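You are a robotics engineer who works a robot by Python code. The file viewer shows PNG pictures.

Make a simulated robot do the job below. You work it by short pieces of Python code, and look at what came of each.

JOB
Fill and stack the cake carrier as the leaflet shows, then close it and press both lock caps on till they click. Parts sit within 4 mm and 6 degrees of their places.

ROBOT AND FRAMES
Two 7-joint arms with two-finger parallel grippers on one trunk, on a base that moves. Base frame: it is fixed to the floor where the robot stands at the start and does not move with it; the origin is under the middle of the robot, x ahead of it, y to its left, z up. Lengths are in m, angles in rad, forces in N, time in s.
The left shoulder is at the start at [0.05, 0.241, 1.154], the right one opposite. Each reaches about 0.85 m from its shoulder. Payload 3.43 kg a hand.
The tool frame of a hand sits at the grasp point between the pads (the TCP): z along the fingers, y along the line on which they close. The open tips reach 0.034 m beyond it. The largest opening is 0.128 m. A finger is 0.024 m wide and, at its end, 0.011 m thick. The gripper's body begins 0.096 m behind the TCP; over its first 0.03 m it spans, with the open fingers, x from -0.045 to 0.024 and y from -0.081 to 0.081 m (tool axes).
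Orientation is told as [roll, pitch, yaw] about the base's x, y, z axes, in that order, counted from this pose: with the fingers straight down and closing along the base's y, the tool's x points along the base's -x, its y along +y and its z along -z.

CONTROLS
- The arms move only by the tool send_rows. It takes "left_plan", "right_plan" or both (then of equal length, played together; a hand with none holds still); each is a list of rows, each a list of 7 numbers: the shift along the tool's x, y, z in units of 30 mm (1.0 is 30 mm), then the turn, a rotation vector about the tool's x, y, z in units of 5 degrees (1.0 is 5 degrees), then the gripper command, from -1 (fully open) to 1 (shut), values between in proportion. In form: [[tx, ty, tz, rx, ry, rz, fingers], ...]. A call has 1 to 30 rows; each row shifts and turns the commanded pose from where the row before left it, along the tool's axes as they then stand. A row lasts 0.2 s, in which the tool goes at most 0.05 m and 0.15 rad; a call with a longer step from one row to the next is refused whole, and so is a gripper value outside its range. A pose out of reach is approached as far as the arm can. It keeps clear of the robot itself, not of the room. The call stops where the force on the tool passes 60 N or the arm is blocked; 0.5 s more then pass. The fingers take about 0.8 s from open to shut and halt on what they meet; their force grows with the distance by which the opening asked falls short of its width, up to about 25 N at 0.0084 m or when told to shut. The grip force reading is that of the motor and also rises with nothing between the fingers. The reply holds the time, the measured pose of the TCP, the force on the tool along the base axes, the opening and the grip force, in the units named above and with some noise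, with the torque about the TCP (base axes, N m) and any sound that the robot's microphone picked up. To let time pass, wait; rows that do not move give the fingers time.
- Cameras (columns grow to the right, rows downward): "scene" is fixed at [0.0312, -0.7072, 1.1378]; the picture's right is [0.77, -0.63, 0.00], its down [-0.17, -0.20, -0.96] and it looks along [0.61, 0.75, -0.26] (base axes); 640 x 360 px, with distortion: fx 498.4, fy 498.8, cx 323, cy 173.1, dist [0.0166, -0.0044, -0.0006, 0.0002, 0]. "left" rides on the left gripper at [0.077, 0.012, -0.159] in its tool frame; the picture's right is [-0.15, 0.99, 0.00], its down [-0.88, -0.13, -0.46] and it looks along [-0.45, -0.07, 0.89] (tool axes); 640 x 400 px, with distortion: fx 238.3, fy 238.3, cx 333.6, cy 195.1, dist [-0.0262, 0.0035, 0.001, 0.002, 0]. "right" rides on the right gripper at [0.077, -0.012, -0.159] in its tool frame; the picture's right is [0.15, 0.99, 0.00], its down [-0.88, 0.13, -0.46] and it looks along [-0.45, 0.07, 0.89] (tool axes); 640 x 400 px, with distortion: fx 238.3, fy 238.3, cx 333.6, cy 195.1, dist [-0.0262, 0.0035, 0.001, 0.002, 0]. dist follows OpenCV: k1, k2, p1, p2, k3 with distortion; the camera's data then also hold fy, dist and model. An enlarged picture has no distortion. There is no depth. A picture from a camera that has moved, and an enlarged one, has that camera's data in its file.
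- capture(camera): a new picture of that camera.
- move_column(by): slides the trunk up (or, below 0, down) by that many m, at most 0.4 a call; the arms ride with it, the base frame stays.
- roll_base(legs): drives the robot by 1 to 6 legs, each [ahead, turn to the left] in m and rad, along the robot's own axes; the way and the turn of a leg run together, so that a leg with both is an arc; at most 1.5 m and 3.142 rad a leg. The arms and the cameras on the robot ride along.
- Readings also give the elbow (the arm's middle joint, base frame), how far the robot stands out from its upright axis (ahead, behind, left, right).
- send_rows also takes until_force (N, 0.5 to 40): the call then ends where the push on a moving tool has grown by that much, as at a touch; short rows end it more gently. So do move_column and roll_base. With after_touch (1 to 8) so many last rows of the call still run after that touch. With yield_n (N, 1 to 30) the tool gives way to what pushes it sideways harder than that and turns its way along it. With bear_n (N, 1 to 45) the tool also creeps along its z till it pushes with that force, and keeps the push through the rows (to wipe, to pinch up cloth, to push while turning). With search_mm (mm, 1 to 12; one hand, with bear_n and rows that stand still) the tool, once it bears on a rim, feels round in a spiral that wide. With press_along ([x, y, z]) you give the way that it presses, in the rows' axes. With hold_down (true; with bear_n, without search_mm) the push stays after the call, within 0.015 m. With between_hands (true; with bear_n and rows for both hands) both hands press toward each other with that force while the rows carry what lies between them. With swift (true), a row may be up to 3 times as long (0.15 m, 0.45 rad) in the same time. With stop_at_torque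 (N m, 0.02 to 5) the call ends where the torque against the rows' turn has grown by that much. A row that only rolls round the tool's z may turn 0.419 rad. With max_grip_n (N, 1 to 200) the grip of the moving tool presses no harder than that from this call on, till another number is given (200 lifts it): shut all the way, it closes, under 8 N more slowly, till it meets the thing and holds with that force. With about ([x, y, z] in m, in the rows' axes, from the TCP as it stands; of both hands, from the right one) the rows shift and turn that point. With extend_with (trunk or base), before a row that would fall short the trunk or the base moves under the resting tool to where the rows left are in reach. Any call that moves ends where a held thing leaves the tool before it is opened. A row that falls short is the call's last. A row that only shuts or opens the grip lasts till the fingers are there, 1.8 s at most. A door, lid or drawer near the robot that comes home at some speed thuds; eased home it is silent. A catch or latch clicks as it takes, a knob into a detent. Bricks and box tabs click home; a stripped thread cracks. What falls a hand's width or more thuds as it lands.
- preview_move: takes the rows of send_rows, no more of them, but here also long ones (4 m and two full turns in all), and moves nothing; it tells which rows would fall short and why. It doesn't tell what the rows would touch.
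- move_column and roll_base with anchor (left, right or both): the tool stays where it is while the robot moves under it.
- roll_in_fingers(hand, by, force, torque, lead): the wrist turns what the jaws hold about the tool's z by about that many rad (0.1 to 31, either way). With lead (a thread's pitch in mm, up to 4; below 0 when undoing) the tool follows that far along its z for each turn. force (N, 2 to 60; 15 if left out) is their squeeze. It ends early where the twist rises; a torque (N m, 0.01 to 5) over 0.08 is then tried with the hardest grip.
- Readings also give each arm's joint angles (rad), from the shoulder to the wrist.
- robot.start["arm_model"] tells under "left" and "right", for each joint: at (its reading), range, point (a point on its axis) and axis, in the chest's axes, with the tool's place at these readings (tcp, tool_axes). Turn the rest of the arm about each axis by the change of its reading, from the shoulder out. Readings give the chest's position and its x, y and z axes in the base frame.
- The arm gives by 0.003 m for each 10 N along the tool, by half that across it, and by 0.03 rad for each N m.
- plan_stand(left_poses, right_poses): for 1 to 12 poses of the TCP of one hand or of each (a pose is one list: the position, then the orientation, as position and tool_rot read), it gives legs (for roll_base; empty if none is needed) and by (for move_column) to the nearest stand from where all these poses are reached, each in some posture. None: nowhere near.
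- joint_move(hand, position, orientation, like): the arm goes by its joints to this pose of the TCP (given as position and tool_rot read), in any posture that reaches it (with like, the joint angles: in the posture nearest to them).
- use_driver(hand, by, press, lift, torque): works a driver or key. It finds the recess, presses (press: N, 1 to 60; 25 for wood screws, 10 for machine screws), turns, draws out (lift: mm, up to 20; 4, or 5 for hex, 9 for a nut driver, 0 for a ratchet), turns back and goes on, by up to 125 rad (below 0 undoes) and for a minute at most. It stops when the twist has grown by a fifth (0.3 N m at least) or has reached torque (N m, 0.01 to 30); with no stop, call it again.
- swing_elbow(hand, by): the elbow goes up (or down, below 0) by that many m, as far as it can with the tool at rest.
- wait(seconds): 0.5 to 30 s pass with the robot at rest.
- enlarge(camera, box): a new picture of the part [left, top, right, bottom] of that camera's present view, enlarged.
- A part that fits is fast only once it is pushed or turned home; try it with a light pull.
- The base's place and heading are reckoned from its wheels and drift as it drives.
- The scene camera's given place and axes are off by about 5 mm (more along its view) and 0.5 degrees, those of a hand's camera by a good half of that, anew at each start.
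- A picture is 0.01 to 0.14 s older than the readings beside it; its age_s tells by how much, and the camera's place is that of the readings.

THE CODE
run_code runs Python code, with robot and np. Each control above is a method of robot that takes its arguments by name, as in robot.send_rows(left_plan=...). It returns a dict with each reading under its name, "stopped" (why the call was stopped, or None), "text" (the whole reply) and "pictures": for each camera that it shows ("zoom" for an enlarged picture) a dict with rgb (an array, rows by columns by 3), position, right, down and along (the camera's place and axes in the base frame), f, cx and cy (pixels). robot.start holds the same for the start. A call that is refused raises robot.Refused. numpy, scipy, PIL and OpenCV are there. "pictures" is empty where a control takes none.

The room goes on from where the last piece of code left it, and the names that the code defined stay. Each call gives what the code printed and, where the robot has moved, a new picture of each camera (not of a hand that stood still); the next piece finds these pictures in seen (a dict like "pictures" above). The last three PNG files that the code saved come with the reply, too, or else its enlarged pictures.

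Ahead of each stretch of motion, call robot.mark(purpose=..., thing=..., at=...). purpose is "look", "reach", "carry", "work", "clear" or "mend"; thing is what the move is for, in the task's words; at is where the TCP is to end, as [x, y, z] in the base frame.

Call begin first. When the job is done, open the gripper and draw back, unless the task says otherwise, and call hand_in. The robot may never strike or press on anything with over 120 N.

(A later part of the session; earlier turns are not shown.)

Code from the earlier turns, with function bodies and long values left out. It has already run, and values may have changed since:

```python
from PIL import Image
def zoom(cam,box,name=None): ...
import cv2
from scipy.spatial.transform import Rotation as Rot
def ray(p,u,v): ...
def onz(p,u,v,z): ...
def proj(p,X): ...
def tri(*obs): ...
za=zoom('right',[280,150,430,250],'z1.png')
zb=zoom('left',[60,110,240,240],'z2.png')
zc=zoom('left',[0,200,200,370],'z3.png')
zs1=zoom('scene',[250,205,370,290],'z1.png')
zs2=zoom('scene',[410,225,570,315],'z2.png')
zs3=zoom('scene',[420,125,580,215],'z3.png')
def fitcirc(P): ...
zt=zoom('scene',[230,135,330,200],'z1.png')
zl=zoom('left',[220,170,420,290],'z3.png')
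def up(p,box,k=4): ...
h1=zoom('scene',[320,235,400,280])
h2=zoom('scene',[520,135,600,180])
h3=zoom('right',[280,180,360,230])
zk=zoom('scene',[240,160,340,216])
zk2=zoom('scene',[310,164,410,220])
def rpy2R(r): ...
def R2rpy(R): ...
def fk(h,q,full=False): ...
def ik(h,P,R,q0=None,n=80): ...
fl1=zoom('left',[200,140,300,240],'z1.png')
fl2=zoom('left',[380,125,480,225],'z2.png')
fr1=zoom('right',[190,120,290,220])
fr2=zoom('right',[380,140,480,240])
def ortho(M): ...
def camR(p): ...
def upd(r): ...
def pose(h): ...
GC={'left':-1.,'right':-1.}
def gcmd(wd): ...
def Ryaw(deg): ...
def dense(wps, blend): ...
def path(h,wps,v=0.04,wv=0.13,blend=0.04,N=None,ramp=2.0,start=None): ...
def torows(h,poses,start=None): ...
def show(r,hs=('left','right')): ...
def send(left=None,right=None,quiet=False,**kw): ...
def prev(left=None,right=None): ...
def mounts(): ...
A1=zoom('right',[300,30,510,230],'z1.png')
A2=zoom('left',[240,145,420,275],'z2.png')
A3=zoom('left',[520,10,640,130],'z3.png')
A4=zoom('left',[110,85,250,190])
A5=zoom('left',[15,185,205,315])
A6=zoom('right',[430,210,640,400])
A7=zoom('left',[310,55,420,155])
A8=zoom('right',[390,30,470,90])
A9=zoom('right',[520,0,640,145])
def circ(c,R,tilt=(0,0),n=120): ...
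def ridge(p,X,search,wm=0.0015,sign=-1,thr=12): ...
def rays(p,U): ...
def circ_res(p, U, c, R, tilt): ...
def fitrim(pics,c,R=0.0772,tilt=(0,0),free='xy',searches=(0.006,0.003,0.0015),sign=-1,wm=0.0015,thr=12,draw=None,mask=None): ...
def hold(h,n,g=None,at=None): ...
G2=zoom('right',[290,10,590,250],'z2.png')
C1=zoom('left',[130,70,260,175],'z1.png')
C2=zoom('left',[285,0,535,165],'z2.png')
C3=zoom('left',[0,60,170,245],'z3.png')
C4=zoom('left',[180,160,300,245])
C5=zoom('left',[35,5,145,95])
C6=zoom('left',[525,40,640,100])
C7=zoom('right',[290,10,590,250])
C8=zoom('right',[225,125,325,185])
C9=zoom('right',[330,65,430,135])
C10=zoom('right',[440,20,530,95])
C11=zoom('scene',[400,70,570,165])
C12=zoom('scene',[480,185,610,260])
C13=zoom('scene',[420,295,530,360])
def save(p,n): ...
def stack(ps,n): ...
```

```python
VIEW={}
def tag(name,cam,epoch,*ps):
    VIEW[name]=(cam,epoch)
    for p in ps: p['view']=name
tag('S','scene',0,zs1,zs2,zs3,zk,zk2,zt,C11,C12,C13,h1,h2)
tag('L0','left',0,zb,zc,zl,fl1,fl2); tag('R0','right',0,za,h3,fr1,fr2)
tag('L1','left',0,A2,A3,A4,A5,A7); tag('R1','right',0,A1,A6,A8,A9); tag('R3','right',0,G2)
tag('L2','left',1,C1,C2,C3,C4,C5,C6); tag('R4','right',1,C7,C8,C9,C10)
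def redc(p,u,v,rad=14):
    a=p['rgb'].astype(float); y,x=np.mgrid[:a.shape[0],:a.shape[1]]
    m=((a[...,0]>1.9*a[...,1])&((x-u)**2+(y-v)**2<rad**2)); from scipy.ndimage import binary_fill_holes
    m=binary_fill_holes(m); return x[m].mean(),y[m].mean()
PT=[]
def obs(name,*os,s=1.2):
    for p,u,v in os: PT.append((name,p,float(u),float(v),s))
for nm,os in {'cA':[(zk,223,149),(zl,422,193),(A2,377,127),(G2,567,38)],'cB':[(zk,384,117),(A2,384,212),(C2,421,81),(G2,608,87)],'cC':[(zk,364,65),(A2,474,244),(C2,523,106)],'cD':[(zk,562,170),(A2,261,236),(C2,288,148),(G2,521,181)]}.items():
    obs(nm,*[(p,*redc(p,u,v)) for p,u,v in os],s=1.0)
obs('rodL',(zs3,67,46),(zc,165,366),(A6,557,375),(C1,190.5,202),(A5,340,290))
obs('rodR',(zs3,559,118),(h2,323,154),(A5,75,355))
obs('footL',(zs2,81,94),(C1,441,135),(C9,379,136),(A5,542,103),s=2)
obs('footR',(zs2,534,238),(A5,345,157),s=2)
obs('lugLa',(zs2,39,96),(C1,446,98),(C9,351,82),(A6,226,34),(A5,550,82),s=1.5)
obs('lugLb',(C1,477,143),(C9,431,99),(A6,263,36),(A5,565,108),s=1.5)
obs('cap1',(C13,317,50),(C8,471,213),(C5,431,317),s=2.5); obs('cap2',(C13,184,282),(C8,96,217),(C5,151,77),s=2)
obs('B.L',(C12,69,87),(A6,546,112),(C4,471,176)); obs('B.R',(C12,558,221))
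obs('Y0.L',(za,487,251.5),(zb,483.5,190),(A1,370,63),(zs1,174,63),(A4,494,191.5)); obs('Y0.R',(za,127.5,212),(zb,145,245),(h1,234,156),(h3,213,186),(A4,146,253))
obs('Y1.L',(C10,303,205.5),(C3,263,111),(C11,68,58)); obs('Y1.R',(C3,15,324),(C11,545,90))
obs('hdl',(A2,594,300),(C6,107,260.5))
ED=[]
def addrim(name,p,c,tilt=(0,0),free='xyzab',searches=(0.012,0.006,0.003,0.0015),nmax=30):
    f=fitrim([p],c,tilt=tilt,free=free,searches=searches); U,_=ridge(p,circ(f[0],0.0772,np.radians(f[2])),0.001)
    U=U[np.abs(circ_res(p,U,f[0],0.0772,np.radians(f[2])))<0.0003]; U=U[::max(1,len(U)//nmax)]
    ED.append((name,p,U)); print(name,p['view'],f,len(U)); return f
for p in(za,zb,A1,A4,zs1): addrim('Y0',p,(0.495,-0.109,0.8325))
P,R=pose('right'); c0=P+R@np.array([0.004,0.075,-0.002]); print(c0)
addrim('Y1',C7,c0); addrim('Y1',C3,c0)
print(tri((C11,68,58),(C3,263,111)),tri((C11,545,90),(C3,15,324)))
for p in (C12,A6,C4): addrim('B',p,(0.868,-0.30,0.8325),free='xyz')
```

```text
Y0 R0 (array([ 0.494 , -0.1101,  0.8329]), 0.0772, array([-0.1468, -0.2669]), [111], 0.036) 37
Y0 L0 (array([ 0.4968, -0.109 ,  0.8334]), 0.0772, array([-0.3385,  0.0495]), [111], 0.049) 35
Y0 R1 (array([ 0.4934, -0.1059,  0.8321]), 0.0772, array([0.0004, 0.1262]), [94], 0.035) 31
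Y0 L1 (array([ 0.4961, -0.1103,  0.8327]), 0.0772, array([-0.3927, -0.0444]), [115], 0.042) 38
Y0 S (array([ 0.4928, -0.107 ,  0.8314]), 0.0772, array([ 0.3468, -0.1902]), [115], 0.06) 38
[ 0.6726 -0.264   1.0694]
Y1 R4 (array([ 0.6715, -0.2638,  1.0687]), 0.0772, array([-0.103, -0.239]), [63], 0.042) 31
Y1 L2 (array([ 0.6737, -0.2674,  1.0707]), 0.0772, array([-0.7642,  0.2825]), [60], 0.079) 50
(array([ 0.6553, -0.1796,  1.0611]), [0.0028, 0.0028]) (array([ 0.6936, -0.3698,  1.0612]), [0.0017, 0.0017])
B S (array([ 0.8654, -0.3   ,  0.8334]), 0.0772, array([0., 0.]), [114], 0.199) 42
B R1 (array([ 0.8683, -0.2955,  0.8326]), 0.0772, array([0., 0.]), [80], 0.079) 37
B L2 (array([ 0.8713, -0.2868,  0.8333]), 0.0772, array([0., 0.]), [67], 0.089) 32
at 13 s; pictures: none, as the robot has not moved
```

```python
NOM={'left':np.array([0.077,0.012,-0.159]),'right':np.array([0.077,-0.012,-0.159])}
MR={'left':Rot.from_rotvec([-0.351,-0.406,1.6815]).as_matrix(),'right':Rot.from_rotvec([-0.3917,-0.3378,1.396]).as_matrix()}
X={}; PRI={}
def par(n,v,mu=None,sg=None):
    if n not in X: X[n]=np.array(v,float)
    if sg is not None: PRI[n]=(np.array(v if mu is None else mu,float),np.array(sg,float))
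for h in('left','right'): par('m'+h,np.zeros(6),sg=[0.002]*3+[0.004]*3)
par('mscene',np.zeros(6),sg=[0.004]*3+[0.008]*3); par('ep',np.zeros(3),sg=[0.02,0.02,0.03])
par('shape',[0.0772,0.0955,0.008],sg=[0.001,0.002,0.003])
par('Y0',[0.495,-0.109,0.8325,0,0,0.02],sg=[1,1,1,1e-4,1e-4,1]); par('B',[0.868,-0.30,0.8325,0,0,0.02],sg=[1,1,1,1e-4,1e-4,1])
par('Y1',[0.672,-0.265,1.07,0,0,0.2],sg=[1,1,1,.02,.02,1])
FING={'left':[(fl1,345,131,1,-1),(fl1,376,224,-1,-1),(fl2,235,104,1,1),(fl2,236,204,-1,1)],'right':[(fr1,387,113,1,-1),(fr1,388,217,-1,-1),(fr2,239,120,1,1),(fr2,208,213,-1,1)]}
par('fing',[0.0115,0.065,0.034],sg=[0.001,0.0015,0.001])
RV=lambda v: cv2.Rodrigues(np.asarray(v,float))[0]
def campose(p,x,view=None,cam=None,ep=None):
    view=p.get('view') if view is None else view
    if cam is None: cam,ep=VIEW[view]
    if '_R' not in p: p['_R']=camR(p)
    R=p['_R']; o=np.array(p['position'],float); m=x['m'+cam]
    o=o+R@m[:3]; R=R@RV(m[3:])
    if view is not None and 'v'+view in x:
        v=x['v'+view]; o=o+v[:3]; R=RV(v[3:])@R
    if ep==0:
        e=x['ep']; Rz=RV([0,0,e[2]]); c=np.array([0.65,-0.15,0]); o=Rz@(o-c)+c+[e[0],e[1],0]; R=Rz@R
    return o,R
def cal(p,cam=None,x=None):
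    x=X if x is None else x
    o,R=campose(p,x) if cam is None else campose(p,x,cam=cam,ep=0 if cam=='scene' else 1)
    q=dict(p); q.update(position=o,right=R[:,0],down=R[:,1],along=R[:,2]); q.pop('_R',None); return q
def tierR(t): return RV([t[3],t[4],0])@RV([0,0,t[5]])
def point(n,x):
    if '.' in n:
        t=x[n.split('.')[0]]; s=x['shape']; return t[:3]+tierR(t)@np.array([0,s[1]*(1 if n[-1]=='L' else -1),-s[2]])
    return x[n]
def pj(p,o,R,P):
    c=R.T@(P-o); return np.array([p['f']*c[0]/c[2]+p['cx'],p['f']*c[1]/c[2]+p['cy']])
EXTRA=[]
def resid(x,verbose=False):
    out=[]; cache={}
    def cp(p):
        if p['view'] not in cache: cache[p['view']]=campose(p,x)
        return cache[p['view']]
    for n,p,u,v,s in PT:
        e=(pj(p,*cp(p),point(n,x))-[u,v]); out.append(e/s)
        if verbose and np.abs(e/s).max()>1.6: print(n,p['view'],e.round(1))
    for n,p,U in ED:
        o,R=cp(p); q=dict(p); q.update(position=o,right=R[:,0],down=R[:,1],along=R[:,2]); t=x[n]
        e=circ_res(q,U,t[:3],x['shape'][0],t[3:5]); out.append(e/0.0003)
        if verbose: print(n,p['view'],'rim rms mm',(1000*np.sqrt((e**2).mean())).round(2))
    for h in FING:
        m=x['m'+h]; o=NOM[h]+MR[h]@m[:3]; R=MR[h]@RV(m[3:]); f=x['fing']
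        for p,u,v,sx,sy in FING[h]:
            e=pj(p,o,R,f*[sx,sy,1])-[u,v]; out.append(e/2.5)
            if verbose: print('finger',h,e.round(1))
    for n,(mu,sg) in PRI.items(): out.append((x[n]-mu)/sg)
    out.append([(x['Y0'][2]-x['B'][2])/0.0002,(x['rodL'][2]-x['rodR'][2])/0.0002,(np.linalg.norm(x['rodL']-x['rodR'])-2*x['shape'][1])/0.0002])
    out.append((x['rodL']-x['footL'])[:2]/0.0002); out.append((x['rodR']-x['footR'])[:2]/0.0002); out.append([(x['footL'][2]-x['footR'][2])/0.0002,(x['footL'][2]-x['lugLa'][2])/0.0003,(x['footL'][2]-x['lugLb'][2])/0.0003])
    out.append([(x[k][2]-x['cA'][2])/0.0003 for k in('cB','cC','cD')])
    for f in EXTRA: out.append(np.atleast_1d(f(x)))
    return np.concatenate(out)
def solve(verbose=True):
    global COV,IDX
    for v,(cam,ep) in VIEW.items():
        if cam!='scene': par('v'+v,np.zeros(6),sg=[0.0007]*3+[0.0015]*3)
    for n in set(n for n,*_ in PT if '.' not in n):
        if n not in X: X[n]=tri(*[(cal(p),u,v) for m,p,u,v,s in PT if m==n])[0]
    ks=list(X); sz=np.cumsum([0]+[len(X[k]) for k in ks]); IDX={k:slice(sz[i],sz[i+1]) for i,k in enumerate(ks)}
    un=lambda v:{k:v[IDX[k]] for k in ks}
    v=np.concatenate([X[k] for k in ks])
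    for it in range(6):
        r0=resid(un(v)); J=np.empty((len(r0),len(v)))
        for j in range(len(v)):
            v2=v.copy(); v2[j]+=1e-6; J[:,j]=(resid(un(v2))-r0)/1e-6
        wt=1/np.sqrt(1+(r0/3)**2) if it>1 else np.ones(len(r0))
        H=J.T@(J*wt[:,None]); d=-np.linalg.solve(H+1e-3*np.eye(len(v)),J.T@(wt*r0)); v=v+d
        if np.abs(d).max()<1e-5 and it>1: break
    X.update(un(v)); COV=np.linalg.inv(H+1e-3*np.eye(len(v))); r0=resid(X,verbose); print('chi2',(r0**2).sum().round(1),len(r0),len(v))
def sd(f):
    ks=list(IDX); v=np.concatenate([X[k] for k in ks]); un=lambda v:{k:v[IDX[k]] for k in ks}; f0=np.atleast_1d(f(X)); J=np.empty((len(f0),len(v)))
    for j in range(len(v)):
        v2=v.copy(); v2[j]+=1e-6; J[:,j]=(np.atleast_1d(f(un(v2)))-f0)/1e-6
    return f0,np.sqrt(np.diag(J@COV@J.T))
import time; t0=time.time(); solve(); print(time.time()-t0)
for k in X: print(k,(X[k]*1000).round(1))
ryaw=lambda x: np.arctan2(-(x['rodL']-x['rodR'])[0],(x['rodL']-x['rodR'])[1])
print('yaw',np.degrees(sd(ryaw)),'L',sd(lambda x:x['rodL']-point('Y1.L',x)),'R',sd(lambda x:x['rodR']-point('Y1.R',x)))
```

```text
rodL R1 [ 1.9 -1.4]
lugLa R1 [3.1 2.6]
lugLa L1 [-3.3  1.8]
Y1.R S [-4.  -0.4]
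Y0 R0 rim rms mm 0.09
Y0 L0 rim rms mm 0.1
Y0 R1 rim rms mm 0.1
Y0 L1 rim rms mm 0.1
Y0 S rim rms mm 0.17
Y1 R4 rim rms mm 0.07
Y1 L2 rim rms mm 0.1
B S rim rms mm 0.13
B R1 rim rms mm 0.16
B L2 rim rms mm 0.14
finger left [0.3 0.2]
finger left [-0.8  0.1]
finger left [-1.  -0.7]
finger left [-1.2  0.8]
finger right [0.5 0.6]
finger right [-0.4 -1.5]
finger right [ 0.3 -1.3]
finger right [ 1.8 -0.1]
chi2 162.1 617 126
6.12760591506958
mleft [-0.  -0.4  1.4  2.1  0.5  3.9]
mright [ 1.3  1.5  2.3  1.   0.1 -0.5]
mscene [ 0.6 -2.9  3.6 -3.6  2.1  1. ]
ep [-4.2 11.  10.6]
shape [77.1 95.   6.6]
Y0 [490.4 -98.7 831.6   0.   -0.   29.1]
B [ 869.4 -285.2  830.9   -0.    -0.    25.1]
Y1 [ 672.8 -265.7 1068.5   -7.1    8.   201.6]
fing [11.6 65.1 33.5]
vL0 [-0.3 -0.1  0.1  0.5 -0.5 -0.3]
vR0 [ 0.1  0.2 -0.1  0.8  0.9  0.2]
vL1 [ 0.1  0.5  0.1  0.3 -0.1  1.2]
vR1 [ 0.1 -0.1  0.8 -0.7 -0.1 -0.7]
vR3 [-0.1 -0.7 -0.4 -1.8  0.8 -0.8]
vL2 [ 0.3  0.5 -0.3  0.6  0.8 -1. ]
vR4 [-0.3 -0.5 -0.2  0.2  0.1  1. ]
rodR [ 699.9 -387.8  982.5]
footL [ 671.  -200.3  786.5]
rodL [ 671.  -200.3  982.4]
cap2 [ 457.3 -405.6  799. ]
hdl [829.1 374.7 783.4]
lugLb [ 680.8 -185.6  786.4]
lugLa [ 656.5 -189.7  786.3]
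cB [697.9 209.2 815.3]
cap1 [ 560.1 -366.2  797. ]
cD [706.4 116.  815.3]
cA [629.6 211.4 815.3]
cC [735.4 273.2 815.2]
footR [ 699.9 -387.8  786.5]
yaw [[8.7724]
 [0.2208]] L (array([ 0.0173, -0.0275, -0.079 ]), array([0.0003, 0.0003, 0.0004])) R (array([ 0.0082, -0.029 , -0.0799]), array([0.0007, 0.0004, 0.0004]))
at 13 s; pictures: none, as the robot has not moved
```

```python
def tcp_cam(h,p=None):
    p=robot.capture(camera=h)['pictures'][h] if p is None else p
    R=camR(p)@MR[h].T; return p['position']-R@NOM[h],R
def best(h):
    P,R=pose(h); Pc,Rc=tcp_cam(h)
    return 0.5*(P+Pc), Rc@Rot.from_rotvec(0.5*Rot.from_matrix(Rc.T@R).as_rotvec()).as_matrix()
def goal(PR,c,Rc,ct,Rt):
    D=Rt@Rc.T; return np.array(ct)+D@(PR[0]-c), D@PR[1]
def send(left=None,right=None,quiet=False,starts=None,**kw):
    pl={h:p for h,p in(('left',left),('right',right)) if p}
    n=max(len(p) for p in pl.values())
    rows={h:torows(h,list(p)+[p[-1]]*(n-len(p)),(starts or {}).get(h)) for h,p in pl.items()}
    for i in range(0,n,30):
        r=upd(robot.send_rows(**{h+'_plan':x[i:i+30] for h,x in rows.items()},**kw))
        for h in pl: GC[h]=rows[h][min(i+29,n-1)][6]
        if r['stopped']: break
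    if not quiet: show(r,tuple(pl))
    return r
CC=0.5*(X['rodL']+X['rodR']); CY=ryaw(X)
b=best('right'); print(b[0],pose('right')[0])
Pt,Rt=goal(b,X['Y1'][:3],tierR(X['Y1']),[CC[0],CC[1],1.002],RV([0,0,CY]))
print(Pt,np.degrees(R2rpy(Rt)))
pp=path('right',[(Pt+[0,0,0.04],Rt),(Pt,Rt)],v=0.02,blend=0.025,start=b)
r=send(right=pp,starts={'right':b})
print(best('right')[0]-Pt)
D1=zoom('right',[290,10,590,250]); D2=zoom('right',[440,20,530,95]); D3=zoom('left',[0,60,200,245]); D4=zoom('left',[120,85,200,140])
D5=zoom('scene',[400,110,480,155]); D6=zoom('scene',[520,130,600,175]); D7=zoom('scene',[410,110,590,200])
stack([D2,D4],'z1.png'); stack([D5,D6],'z2.png'); stack([D3,D7],'z3.png')
```

```text
[ 0.5999 -0.2829  1.0671] [ 0.6    -0.2834  1.0678]
[ 0.6119 -0.3076  0.9999] [  0.2759   0.1118 -80.821 ]
t 14.6 stopped: None
  right [0.6127, -0.3069, 1.0015] [  0.17  -0.06 -80.9 ] F [-0.3, 0.0, -1.8] M [-0.03, 0.13, 0.0] w 0.0026 25.0 q [1.768, 0.63, -1.532, 1.916, -1.37, 1.66, -0.621]
   ["right joints allow a turn about the tool's z of: [3.665, -2.269]"]
[0.0005 0.0005 0.0009]
z1.png [397, 397]
z2.png [358, 358]
z3.png [397, 358]
at 15 s; pictures: scene, right, z1.png, z2.png, z3.png
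```

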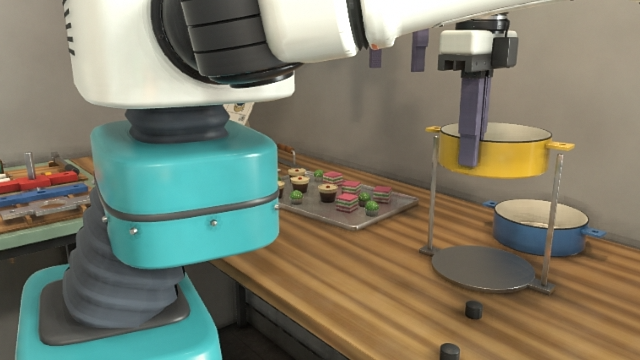

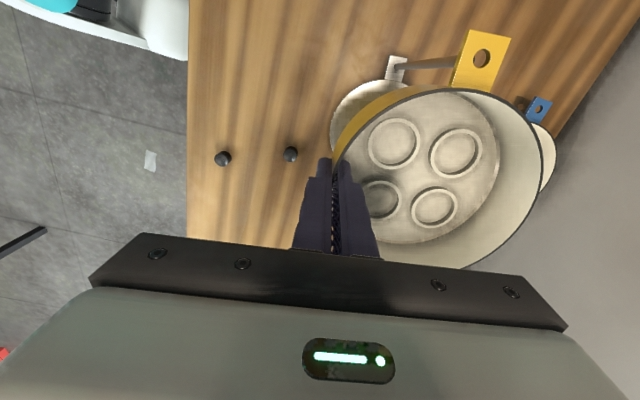

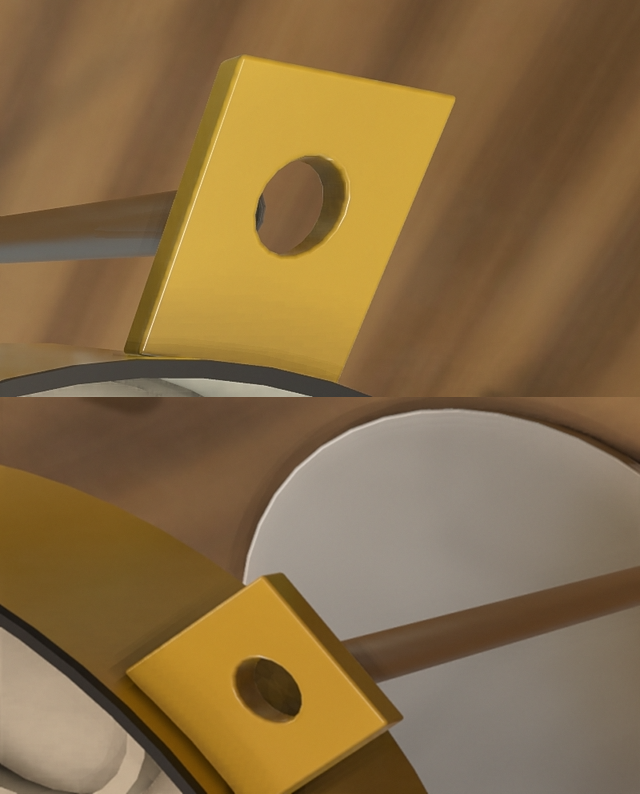

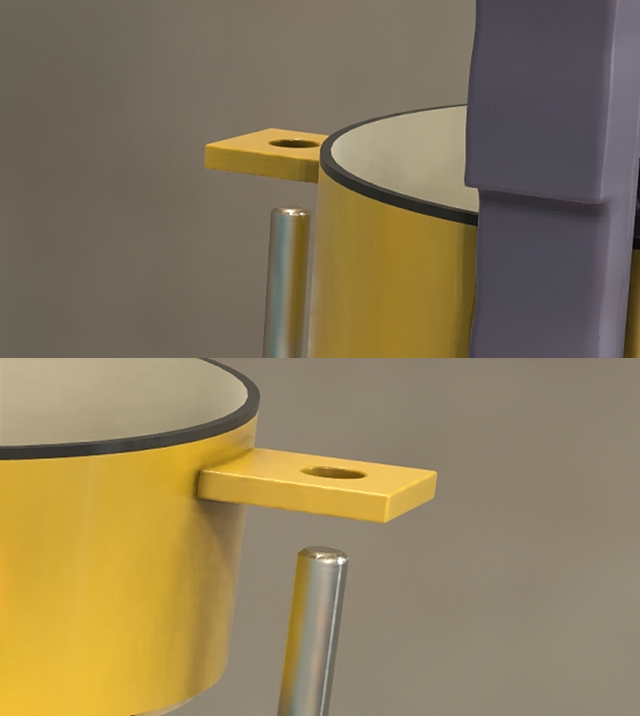

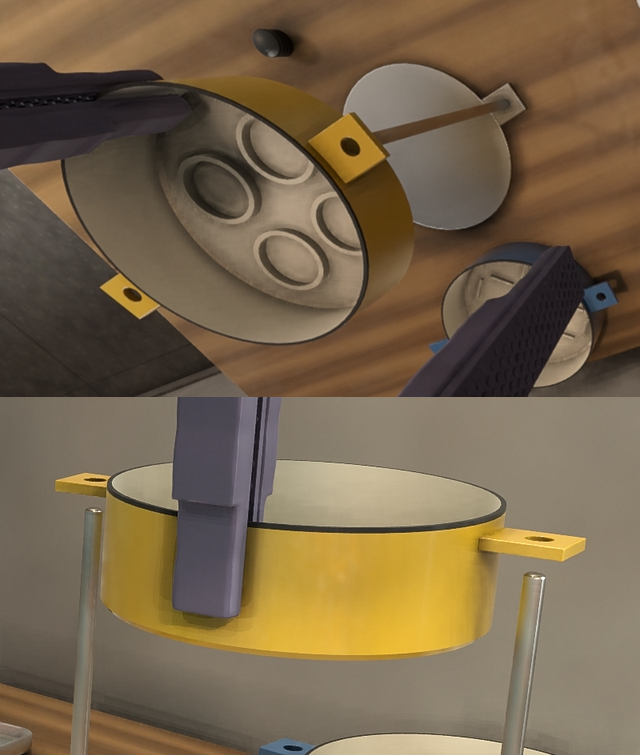

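```python
tag('S','scene',0,D5,D6,D7); tag('L2','left',1,D3,D4); tag('R5','right',1,D1,D2)
obs('Y2.L',(D2,303,205.5),(D4,267.5,291),(D5,293,143)); obs('Y2.R',(D3,133,295),(D6,334,114)); obs('rodL',(D5,290,211))
c0=np.r_[CC[:2],1.002]; par('Y2',[*c0,0,0,CY],sg=[1,1,1,.02,.02,1])
addrim('Y2',D1,c0); addrim('Y2',D3,c0); addrim('Y2',D7,c0+[0.002,-0.013,0.001],searches=(0.003,0.002,0.001))
solve(); print((X['Y2']*1000).round(1))
print('yaw',np.degrees(sd(ryaw)),'L',sd(lambda x:x['rodL']-point('Y2.L',x)),'R',sd(lambda x:x['rodR']-point('Y2.R',x)))
```

```text
Y2 R5 (array([ 0.6843, -0.2923,  1.0032]), 0.0772, array([ 0.1004, -0.29  ]), [61], 0.047) 59
Y2 L2 (array([ 0.6874, -0.2961,  1.0044]), 0.0772, array([-0.5585, -0.1569]), [98], 0.043) 33
Y2 S (array([ 0.687 , -0.3045,  1.0031]), 0.0772, array([ 0.1923, -0.4978]), [82], 0.09) 39
lugLa R1 [3.2 2.6]
lugLa L1 [-3.2  1.8]
Y1.R S [-4.7  0.4]
Y2.L S [-0.3 -1.9]
Y0 R0 rim rms mm 0.09
Y0 L0 rim rms mm 0.1
Y0 R1 rim rms mm 0.1
Y0 L1 rim rms mm 0.09
Y0 S rim rms mm 0.16
Y1 R4 rim rms mm 0.06
Y1 L2 rim rms mm 0.1
B S rim rms mm 0.12
B R1 rim rms mm 0.17
B L2 rim rms mm 0.12
Y2 R5 rim rms mm 0.06
Y2 L2 rim rms mm 0.13
Y2 S rim rms mm 0.14
finger left [0.3 0.2]
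finger left [-0.8  0.2]
finger left [-1.  -0.8]
finger left [-1.3  0.7]
finger right [0.5 0.5]
finger right [-0.4 -1.5]
finger right [ 0.4 -1.2]
finger right [ 1.8 -0.1]
chi2 201.1 772 138
[ 685.9 -293.9 1002.8   -1.2   -3.4  151.7]
yaw [[8.7893]
 [0.2047]] L (array([-0.0001, -0.0003, -0.014 ]), array([0.0003, 0.0002, 0.0002])) R (array([ 0.0001,  0.0001, -0.0141]), array([0.0006, 0.0003, 0.0002]))
at 15 s; pictures: none, as the robot has not moved
```

```python
def line(h,d,step,g=None,b=None):
    b=best(h) if b is None else b; d=np.array(d,float); n=max(1,int(np.ceil(np.linalg.norm(d)/step)))
    return [(b[0]+d*(i+1)/n,b[1],GC[h] if g is None else g) for i in range(n)],b
def go(h,wps,v=0.04,wv=0.13,blend=0.04,tail=(),ramp=2.0,**kw):
    b=best(h); pp=path(h,wps,v=v,wv=wv,blend=blend,start=b,ramp=ramp)
    pp=pp+[(pp[-1][0],pp[-1][1],g) for g in tail]
    return send(**{h:pp},starts={h:b},**kw)
def creep(h,d,step=0.005,**kw):
    pp,b=line(h,d,step); return send(**{h:pp},starts={h:b},**kw)
robot.mark(purpose='carry',thing='yellow tier',at=[0.6124,-0.3071,0.837])
b0=best('right')
r=creep('right',[0,0,-0.028],until_force=3)
if not r['stopped']:
    r=go('right',[(b0[0]+[0,0,-0.156],b0[1])],v=0.016)
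print(best('right')[0]-b0[0])
E1=zoom('scene',[410,215,580,310],'z1.png')
```

```text
t 15.8 stopped: stopped in row 4 (right hand): the force on the tool changed by as much as was asked; the commanded pose now lies on the row's line, as far along as the tool got
  right [0.61, -0.307, 0.9916] [  0.23  -0.11 -80.9 ] F [-0.3, 0.0, -2.8] M [-0.07, 0.08, -0.04] w 0.0026 25.0 q [1.751, 0.634, -1.539, 1.927, -1.389, 1.648, -0.616]
   ["right joints allow a turn about the tool's z of: [3.665, -2.269]", "stopped in row 4 (right hand): the force on the tool changed by as much as was asked; the commanded pose now lies on the row's line, as far along as the tool got"]
[-0.0016  0.     -0.0096]
at 16 s; pictures: scene, right, z1.png
```

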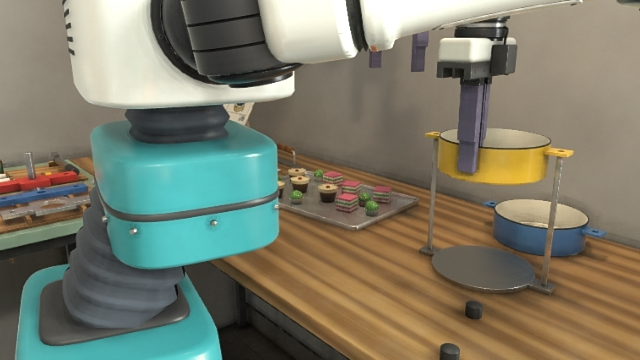

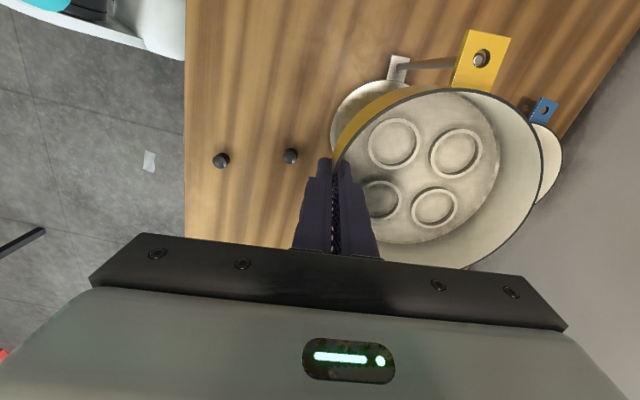

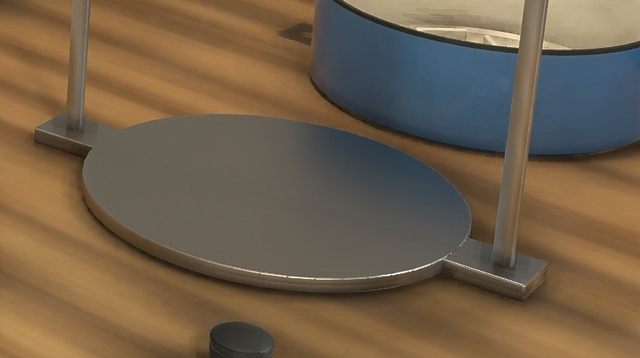

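```python
D1=zoom('right',[290,10,590,250]); D2=zoom('right',[440,20,530,95]); D3=zoom('left',[0,60,200,245]); D4=zoom('left',[120,85,200,140])
D5=zoom('scene',[400,110,480,155]); D6=zoom('scene',[520,130,600,175]); D7=zoom('scene',[410,110,590,200]); D8=zoom('left',[25,170,105,220])
stack([D2,D4],'z1.png'); stack([D5,D6],'z2.png'); stack([D3,D8],'z3.png')
print(tcp_cam('right')[0],pose('right')[0])
```

```text
z1.png [397, 397]
z2.png [358, 358]
z3.png [397, 397]
[ 0.6115 -0.3071  0.9908] [ 0.61   -0.307   0.9916]
at 16 s; pictures: z1.png, z2.png, z3.png
```

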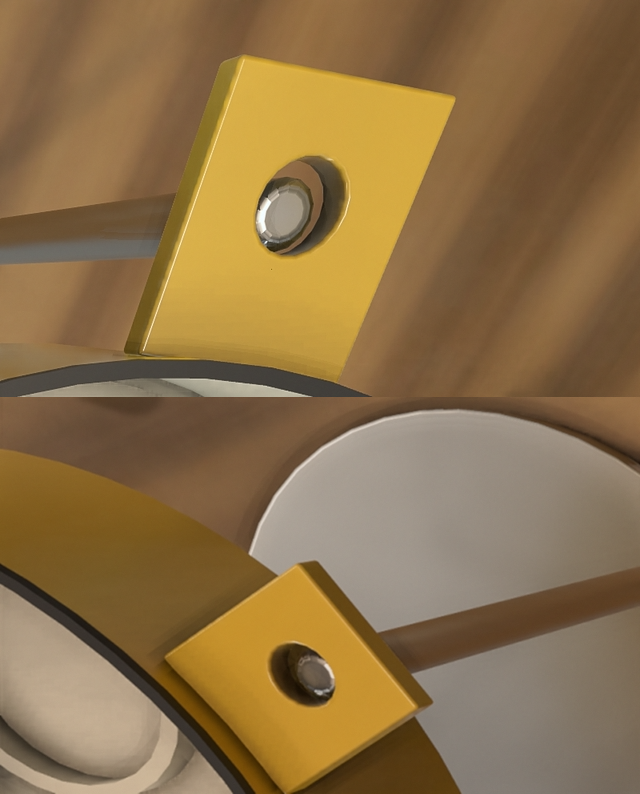

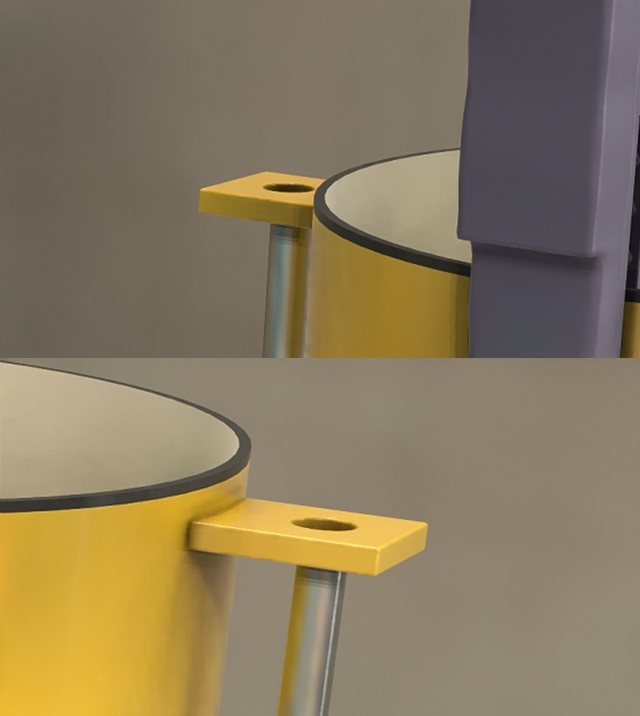

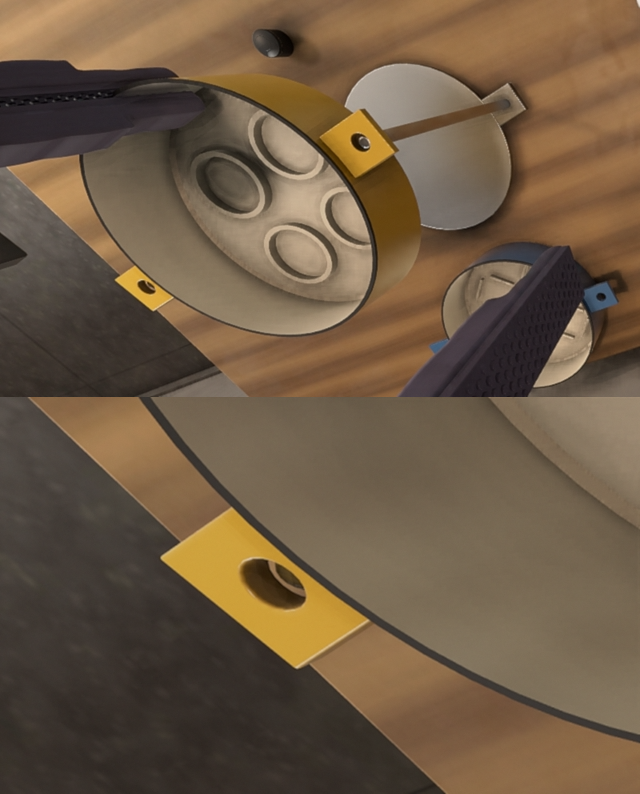

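```python
b=best('right')
r=creep('right',[0.0006,0,-0.02],until_force=6)
if not r['stopped']:
    r=go('right',[(b0[0]+[0,0,-0.156],b0[1])],v=0.016)
print(best('right')[0]-b0[0])
E1=zoom('scene',[410,215,580,310]); D2=zoom('right',[440,20,530,95]); stack([E1,D2],'z1.png')
```

```text
t 17.2 stopped: None
  right [0.6113, -0.3065, 0.9728] [  0.11  -0.11 -80.9 ] F [0.2, -0.9, -1.9] M [-0.01, 0.15, 0.02] w 0.0026 24.7 q [1.716, 0.635, -1.562, 1.939, -1.429, 1.618, -0.611]
   ["right joints allow a turn about the tool's z of: [3.665, -2.269]"]
t 19.5 stopped: None
  right [0.6126, -0.3084, 0.8443] [  0.23  -0.11 -80.9 ] F [-1.5, 0.3, -1.7] M [-0.03, 0.15, -0.08] w 0.0026 25.1 q [1.484, 0.627, -1.707, 1.925, -1.707, 1.419, -0.606]
   ["right joints allow a turn about the tool's z of: [3.665, -2.269]"]
[-0.0001 -0.0009 -0.1567]
z1.png [358, 397]
at 20 s; pictures: scene, right, z1.png
```

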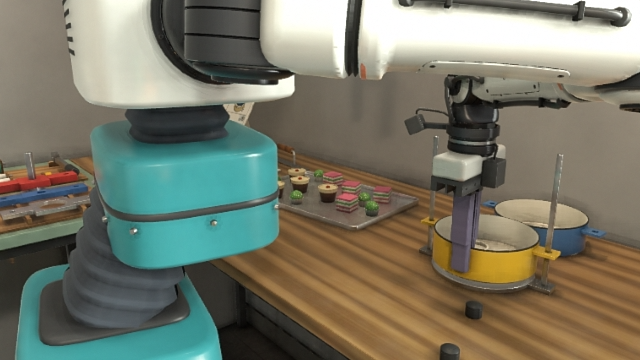

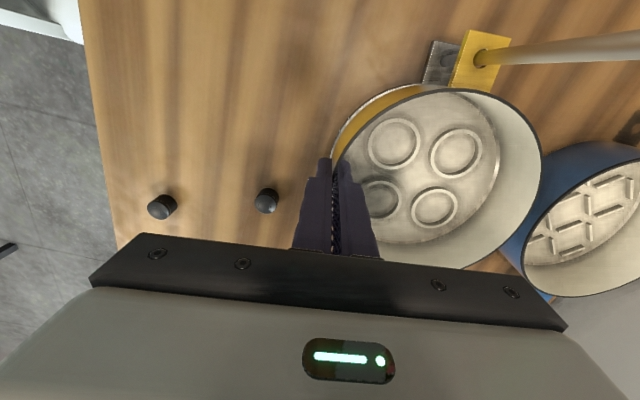

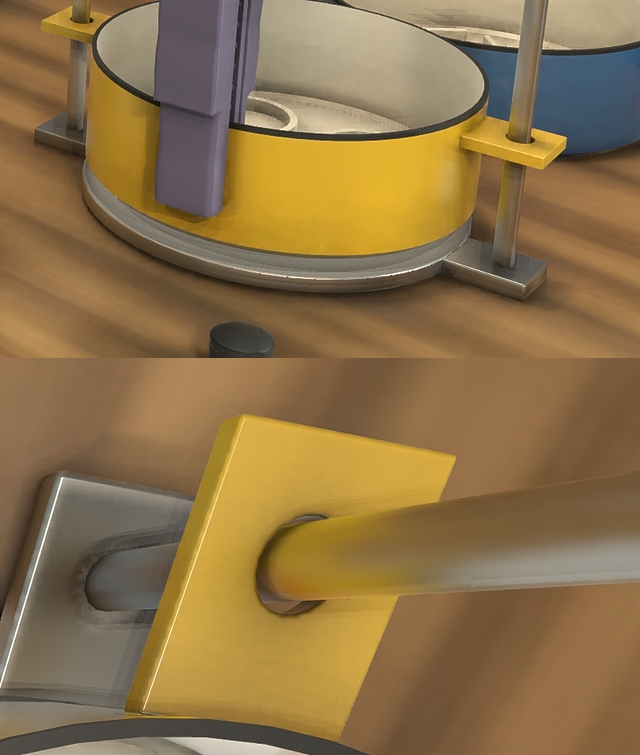

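```python
r=creep('right',[-0.0003,0.0005,-0.012],step=0.003,until_force=5)
print(best('right')[0]-b0[0])
F1=zoom('right',[290,10,590,250],'z1.png'); F2=zoom('right',[500,130,640,300],'z2.png'); F3=zoom('scene',[410,205,580,300],'z3.png'); F4=zoom('right',[130,170,300,235]); F5=zoom('left',[125,70,265,180])
tag('R6','right',1,F1,F2,F4); tag('S','scene',0,F3); tag('L2','left',1,F5)
q=cal(F1); f=fitrim([q],(CC[0],CC[1],0.8386),free='xyzab'); print(f)
cy=f[0]
for a in (45,135,225,315):
    an=CY+np.radians(a); c=cy+[0.04*np.cos(an),0.04*np.sin(an),-0.044]
    g=fitrim([q],c,R=0.021,free='xyzR',sign=1,wm=0.002,thr=5,searches=(0.003,0.002,0.001)); g2=fitrim([q],c,R=0.021,free='xyR',sign=1,wm=0.002,thr=5,searches=(0.003,0.002,0.001)); print(a,g[0]-cy,g[1:],g2[0]-cy,g2[1])
```

```text
t 21.0 stopped: stopped in row 5 (right hand): the force on the tool changed by as much as was asked; the commanded pose now lies on the row's line, as far along as the tool got
  right [0.6131, -0.3065, 0.8372] [  0.23   0.   -80.9 ] F [0.4, -0.2, 0.7] M [0.01, 0.15, 0.0] w 0.0026 25.2 q [1.478, 0.623, -1.728, 1.918, -1.719, 1.396, -0.606]
   ["right joints allow a turn about the tool's z of: [3.665, -2.269]", "stopped in row 5 (right hand): the force on the tool changed by as much as was asked; the commanded pose now lies on the row's line, as far along as the tool got"]
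[ 0.0006  0.0003 -0.164 ]
(array([ 0.6874, -0.2937,  0.8373]), 0.0772, array([ 0.3846, -0.8499]), [51], 0.032)
45 [-0.0973  0.0585  0.1566] (np.float64(0.0), array([0., 0.]), [24], 0.0) [ 0.0247  0.0312 -0.044 ] 0.02079
135 [-0.0973  0.0585  0.1566] (np.float64(0.0), array([0., 0.]), [8], 0.0) [-0.0309  0.0225 -0.044 ] 0.0208
225 [-0.0973  0.0585  0.1566] (np.float64(0.0), array([0., 0.]), [17], 0.0) [-0.0224 -0.033  -0.044 ] 0.02073
315 [-0.0973  0.0585  0.1566] (np.float64(0.0), array([0., 0.]), [74], 0.0) [ 0.0331 -0.0244 -0.044 ] 0.02076
at 21 s; pictures: scene, right, z1.png, z2.png, z3.png
```

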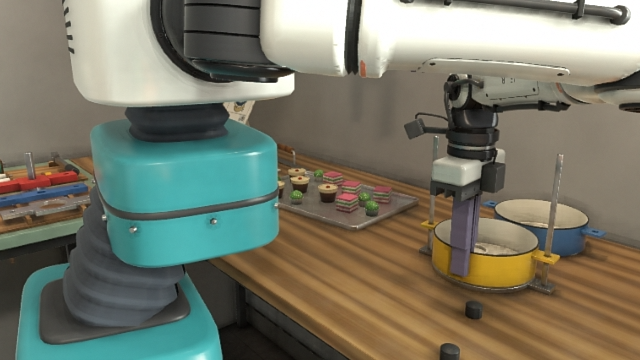

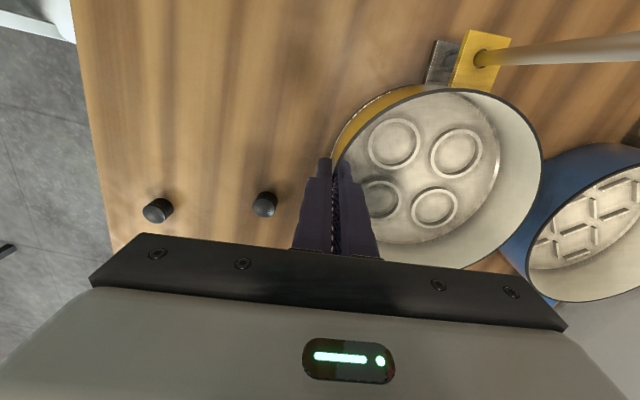

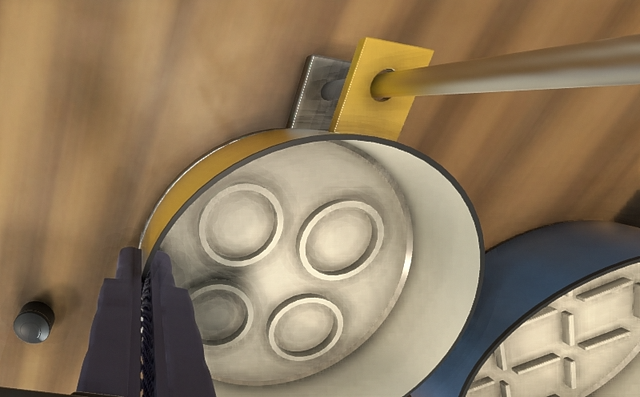

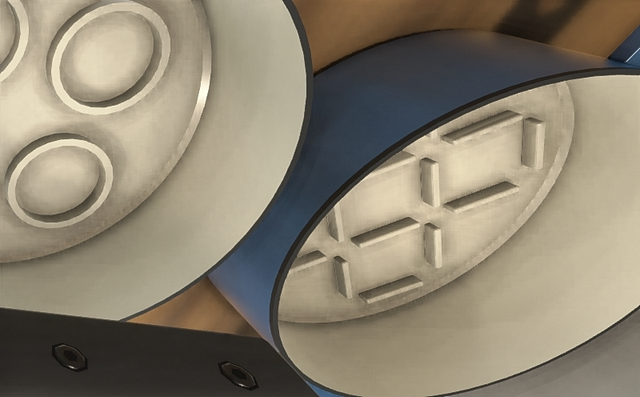

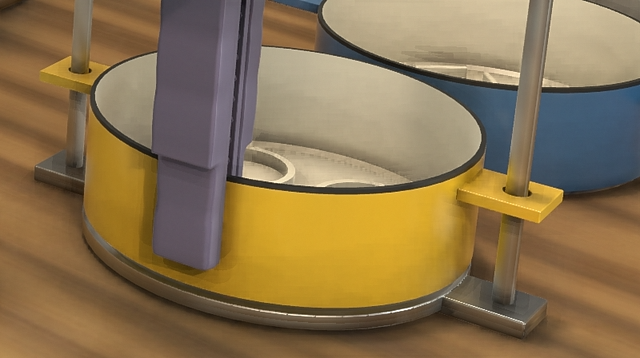

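```python
def topview(p,c,z,half,res=0.0004,yaw=0,grid=0.01,name=None):
    # picture up = +x (turned by yaw), picture left = +y
    n=int(2*half/res); a=(np.arange(n)-(n-1)/2)*res; V,U=np.meshgrid(a,a,indexing='ij')
    e1=np.array([np.cos(yaw),np.sin(yaw),0]);e2=np.array([-np.sin(yaw),np.cos(yaw),0])
    Pw=np.r_[c[:2],z]-V[...,None]*e1-U[...,None]*e2; uv=proj(p,Pw.reshape(-1,3)).reshape(n,n,2).astype(np.float32)
    im=cv2.remap(p['rgb'],uv[...,0],uv[...,1],cv2.INTER_CUBIC).copy()
    if grid:
        for k in np.arange(-int(half/grid),int(half/grid)+1):
            for m in np.arange(-int(half/grid),int(half/grid)+1):
                cv2.circle(im,(int(round((n-1)/2+k*grid/res)),int(round((n-1)/2+m*grid/res))),2 if k==m==0 else 1,(0,120,255),-1)
    if name: Image.fromarray(im).save(name)
    return im
def zat(p,u,v,xy):
    o,d=ray(p,u,v); t=((np.array(xy[:2])-o[:2])@d[:2])/(d[:2]@d[:2]); return o+d*t
qk=cal(zk); qk2=cal(zk2)
for nm,pts in (('cA lip',[(161,152),(287,150)]),('cA bottom',[(175,231),(274,229)])):
    a,b_=[zat(qk,u,v,X['cA']) for u,v in pts]; print(nm,(a+b_)/2,np.linalg.norm(a-b_))
# rings in tier axes from three views
for key,ps in(('Y0',[A1,za,zb,A4]),):
    t=X[key]; qs=[cal(p) for p in ps]
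    for a in (45,135,225,315):
        c=t[:3]+tierR(t)@[0.04*np.cos(np.radians(a)),0.04*np.sin(np.radians(a)),-0.044]
        g=fitrim(qs,c,R=0.0208,free='xyzR',sign=1,wm=0.002,thr=5,searches=(0.002,0.001)); print(a,tierR(t).T@(g[0]-t[:3]),g[1:])
im1=topview(cal(F2),X['B'],0.7875,0.08,0.00025,X['B'][5]); im2=topview(cal(C4),X['B'],0.7875,0.08,0.00025,X['B'][5])
Image.fromarray(np.hstack([im1,im2])).save('z1.png')
im1=topview(cal(A2),[0.72,0.13],0.812,0.18,0.0005,grid=0.02); im2=topview(cal(C2),[0.72,0.13],0.812,0.18,0.0005,grid=0.02)
Image.fromarray(np.hstack([im1,im2])).save('z2.png')
gz=zoom('scene',[390,90,530,210],'z3.png')
```

```text
cA lip [0.63   0.2111 0.8145] 0.044415240591003144
cA bottom [0.6295 0.2116 0.785 ] 0.035146271999353544
45 [ 0.0275  0.0276 -0.0418] (np.float64(0.02039), array([0., 0.]), [120, 120, 96, 118], 0.069)
135 [-0.0277  0.0275 -0.0417] (np.float64(0.02037), array([0., 0.]), [77, 119, 68, 91], 0.053)
225 [-0.0277 -0.0276 -0.0417] (np.float64(0.02037), array([0., 0.]), [92, 109, 120, 120], 0.062)
315 [ 0.0275 -0.0276 -0.0419] (np.float64(0.02038), array([0., 0.]), [120, 120, 120, 120], 0.056)
at 21 s; pictures: z1.png, z2.png, z3.png
```

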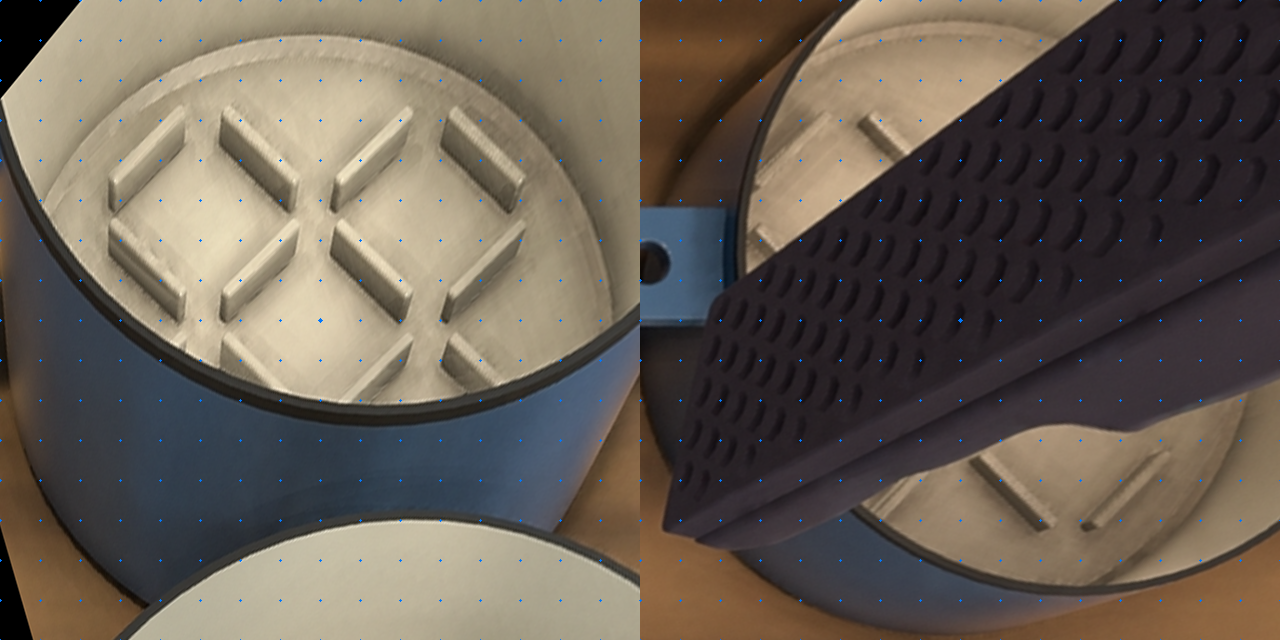

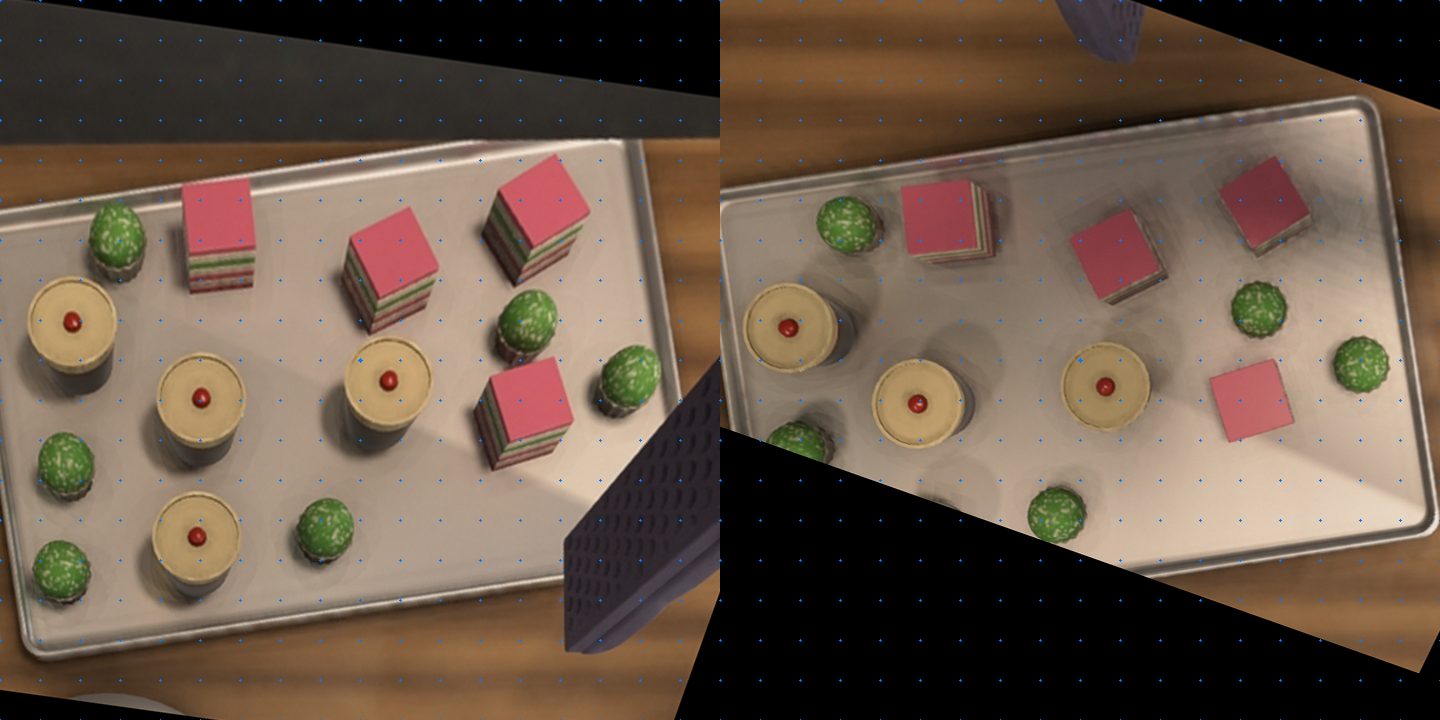

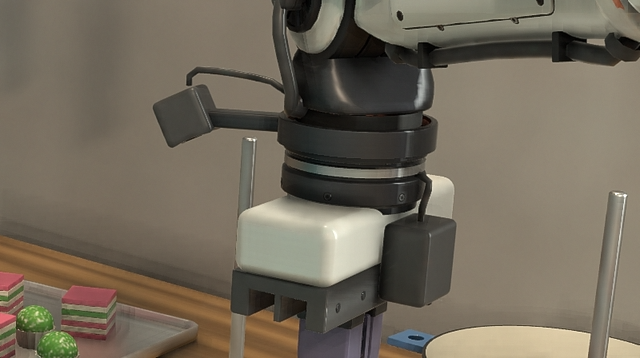

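```python
def gpose(top,psi,inward,t=9.,off=0.0035,zg=0.018):
    R=rpy2R([0,np.radians(-t if inward else t),np.radians(psi)])
    return np.array(top)-R@np.array([off if inward else -off,0,zg]),R
def boxes(h,w):
    s=1 if h=='left' else -1
    return [((-.024,.024),(-.071,.071),(-.116,-.096)),((-.013,.013),(-w/2-.018,w/2+.018),(-.096,-.084)),((-.026,.026),(-.074,.074),(-.146,-.116)),((-.047,-.024),(-.018,.018),(-.14,-.098)),
      ((-.038,.038),(-.038,.038),(-.24,-.146)),((.058,.098),tuple(sorted((s*-.008,s*.032))),(-.187,-.148)),((.03,.07),(-.02,.02),(-.18,-.163)),
      ((-.012,.012),(w/2,w/2+.011),(-.009,.034)),((-.012,.012),(-w/2-.011,-w/2),(-.009,.034)),((-.012,.012),(w/2,w/2+.017),(-.085,-.009)),((-.012,.012),(-w/2-.017,-w/2),(-.085,-.009))]
def hdist(h,P,R,w,pts):
    L=(np.atleast_2d(pts)-P)@R; d=np.full(len(L),9.)
    for bx in boxes(h,w):
        lo,hi=np.array(bx).T; d=np.minimum(d,np.linalg.norm(np.maximum(0,np.maximum(lo-L,L-hi)),axis=1))
    return d
def rodpts(): return np.array([[*X[k][:2],z] for k in('rodL','rodR') for z in np.linspace(0.79,0.9824,50)])
def rodclear(h,pp): return round(min(hdist(h,p,r_,(1-g)*0.064,rodpts()).min() for p,r_,g in pp)-0.004,4)
robot.mark(purpose='clear',thing='yellow tier',at=[0.53,-0.49,1.05])
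b=best('right'); g=gcmd(0.02); GC['right']=g
pp=[(b[0],b[1],g)]*2+path('right',[(b[0]+[0,0,0.13],b[1]),((0.53,-0.49,1.05),Ryaw(-50),gcmd(0.03))],start=b,blend=0.06)
print('rod clearance',rodclear('right',pp))
r=send(right=pp,starts={'right':b})
CYd=np.degrees(CY)
LIP=0.8135
Pg,Rg=gpose([*X['cD'][:2],LIP],CYd-45,True)
robot.mark(purpose='reach',thing='dessert cup',at=list(map(float,Pg)))
r=go('left',[(Pg+[0,0,0.12],Rg,gcmd(0.062)),(Pg+[0,0,0.045],Rg)],blend=0.06)
H1=zoom('left',[230,90,440,240],'z1.png'); q=cal(H1,'left'); uv=redc(q,*proj(q,X['cD'])[0],rad=25); print(onz(q,*uv,X['cD'][2]),X['cD'],best('left')[0]-Pg)
```

```text
rod clearance 0.0595
t 25.0 stopped: None
  right [0.5318, -0.4896, 1.0509] [  0.29  -0.11 -49.73] F [-0.6, 0.3, 0.6] M [0.03, -0.01, -0.01] w 0.0298 0.2 q [1.803, 1.236, -1.381, 2.07, -1.299, 1.883, -1.58]
   ["right joints allow a turn about the tool's z of: [4.538, -1.396]"]
t 27.4 stopped: None
  left [0.7062, 0.1177, 0.8757] [ -0.11  -8.88 -36.27] F [-0.1, 0.4, -0.1] M [0.01, 0.0, -0.03] w 0.0623 0.1 q [1.602, 1.243, -1.761, 2.056, 1.445, -1.279, 0.386]
   ["left joints allow a turn about the tool's z of: [3.316, -2.618]"]
[0.7045 0.1156 0.8151] [0.7069 0.1163 0.8151] [-0.0016  0.0011  0.0434]
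at 27 s; pictures: scene, right, left, z1.png
```

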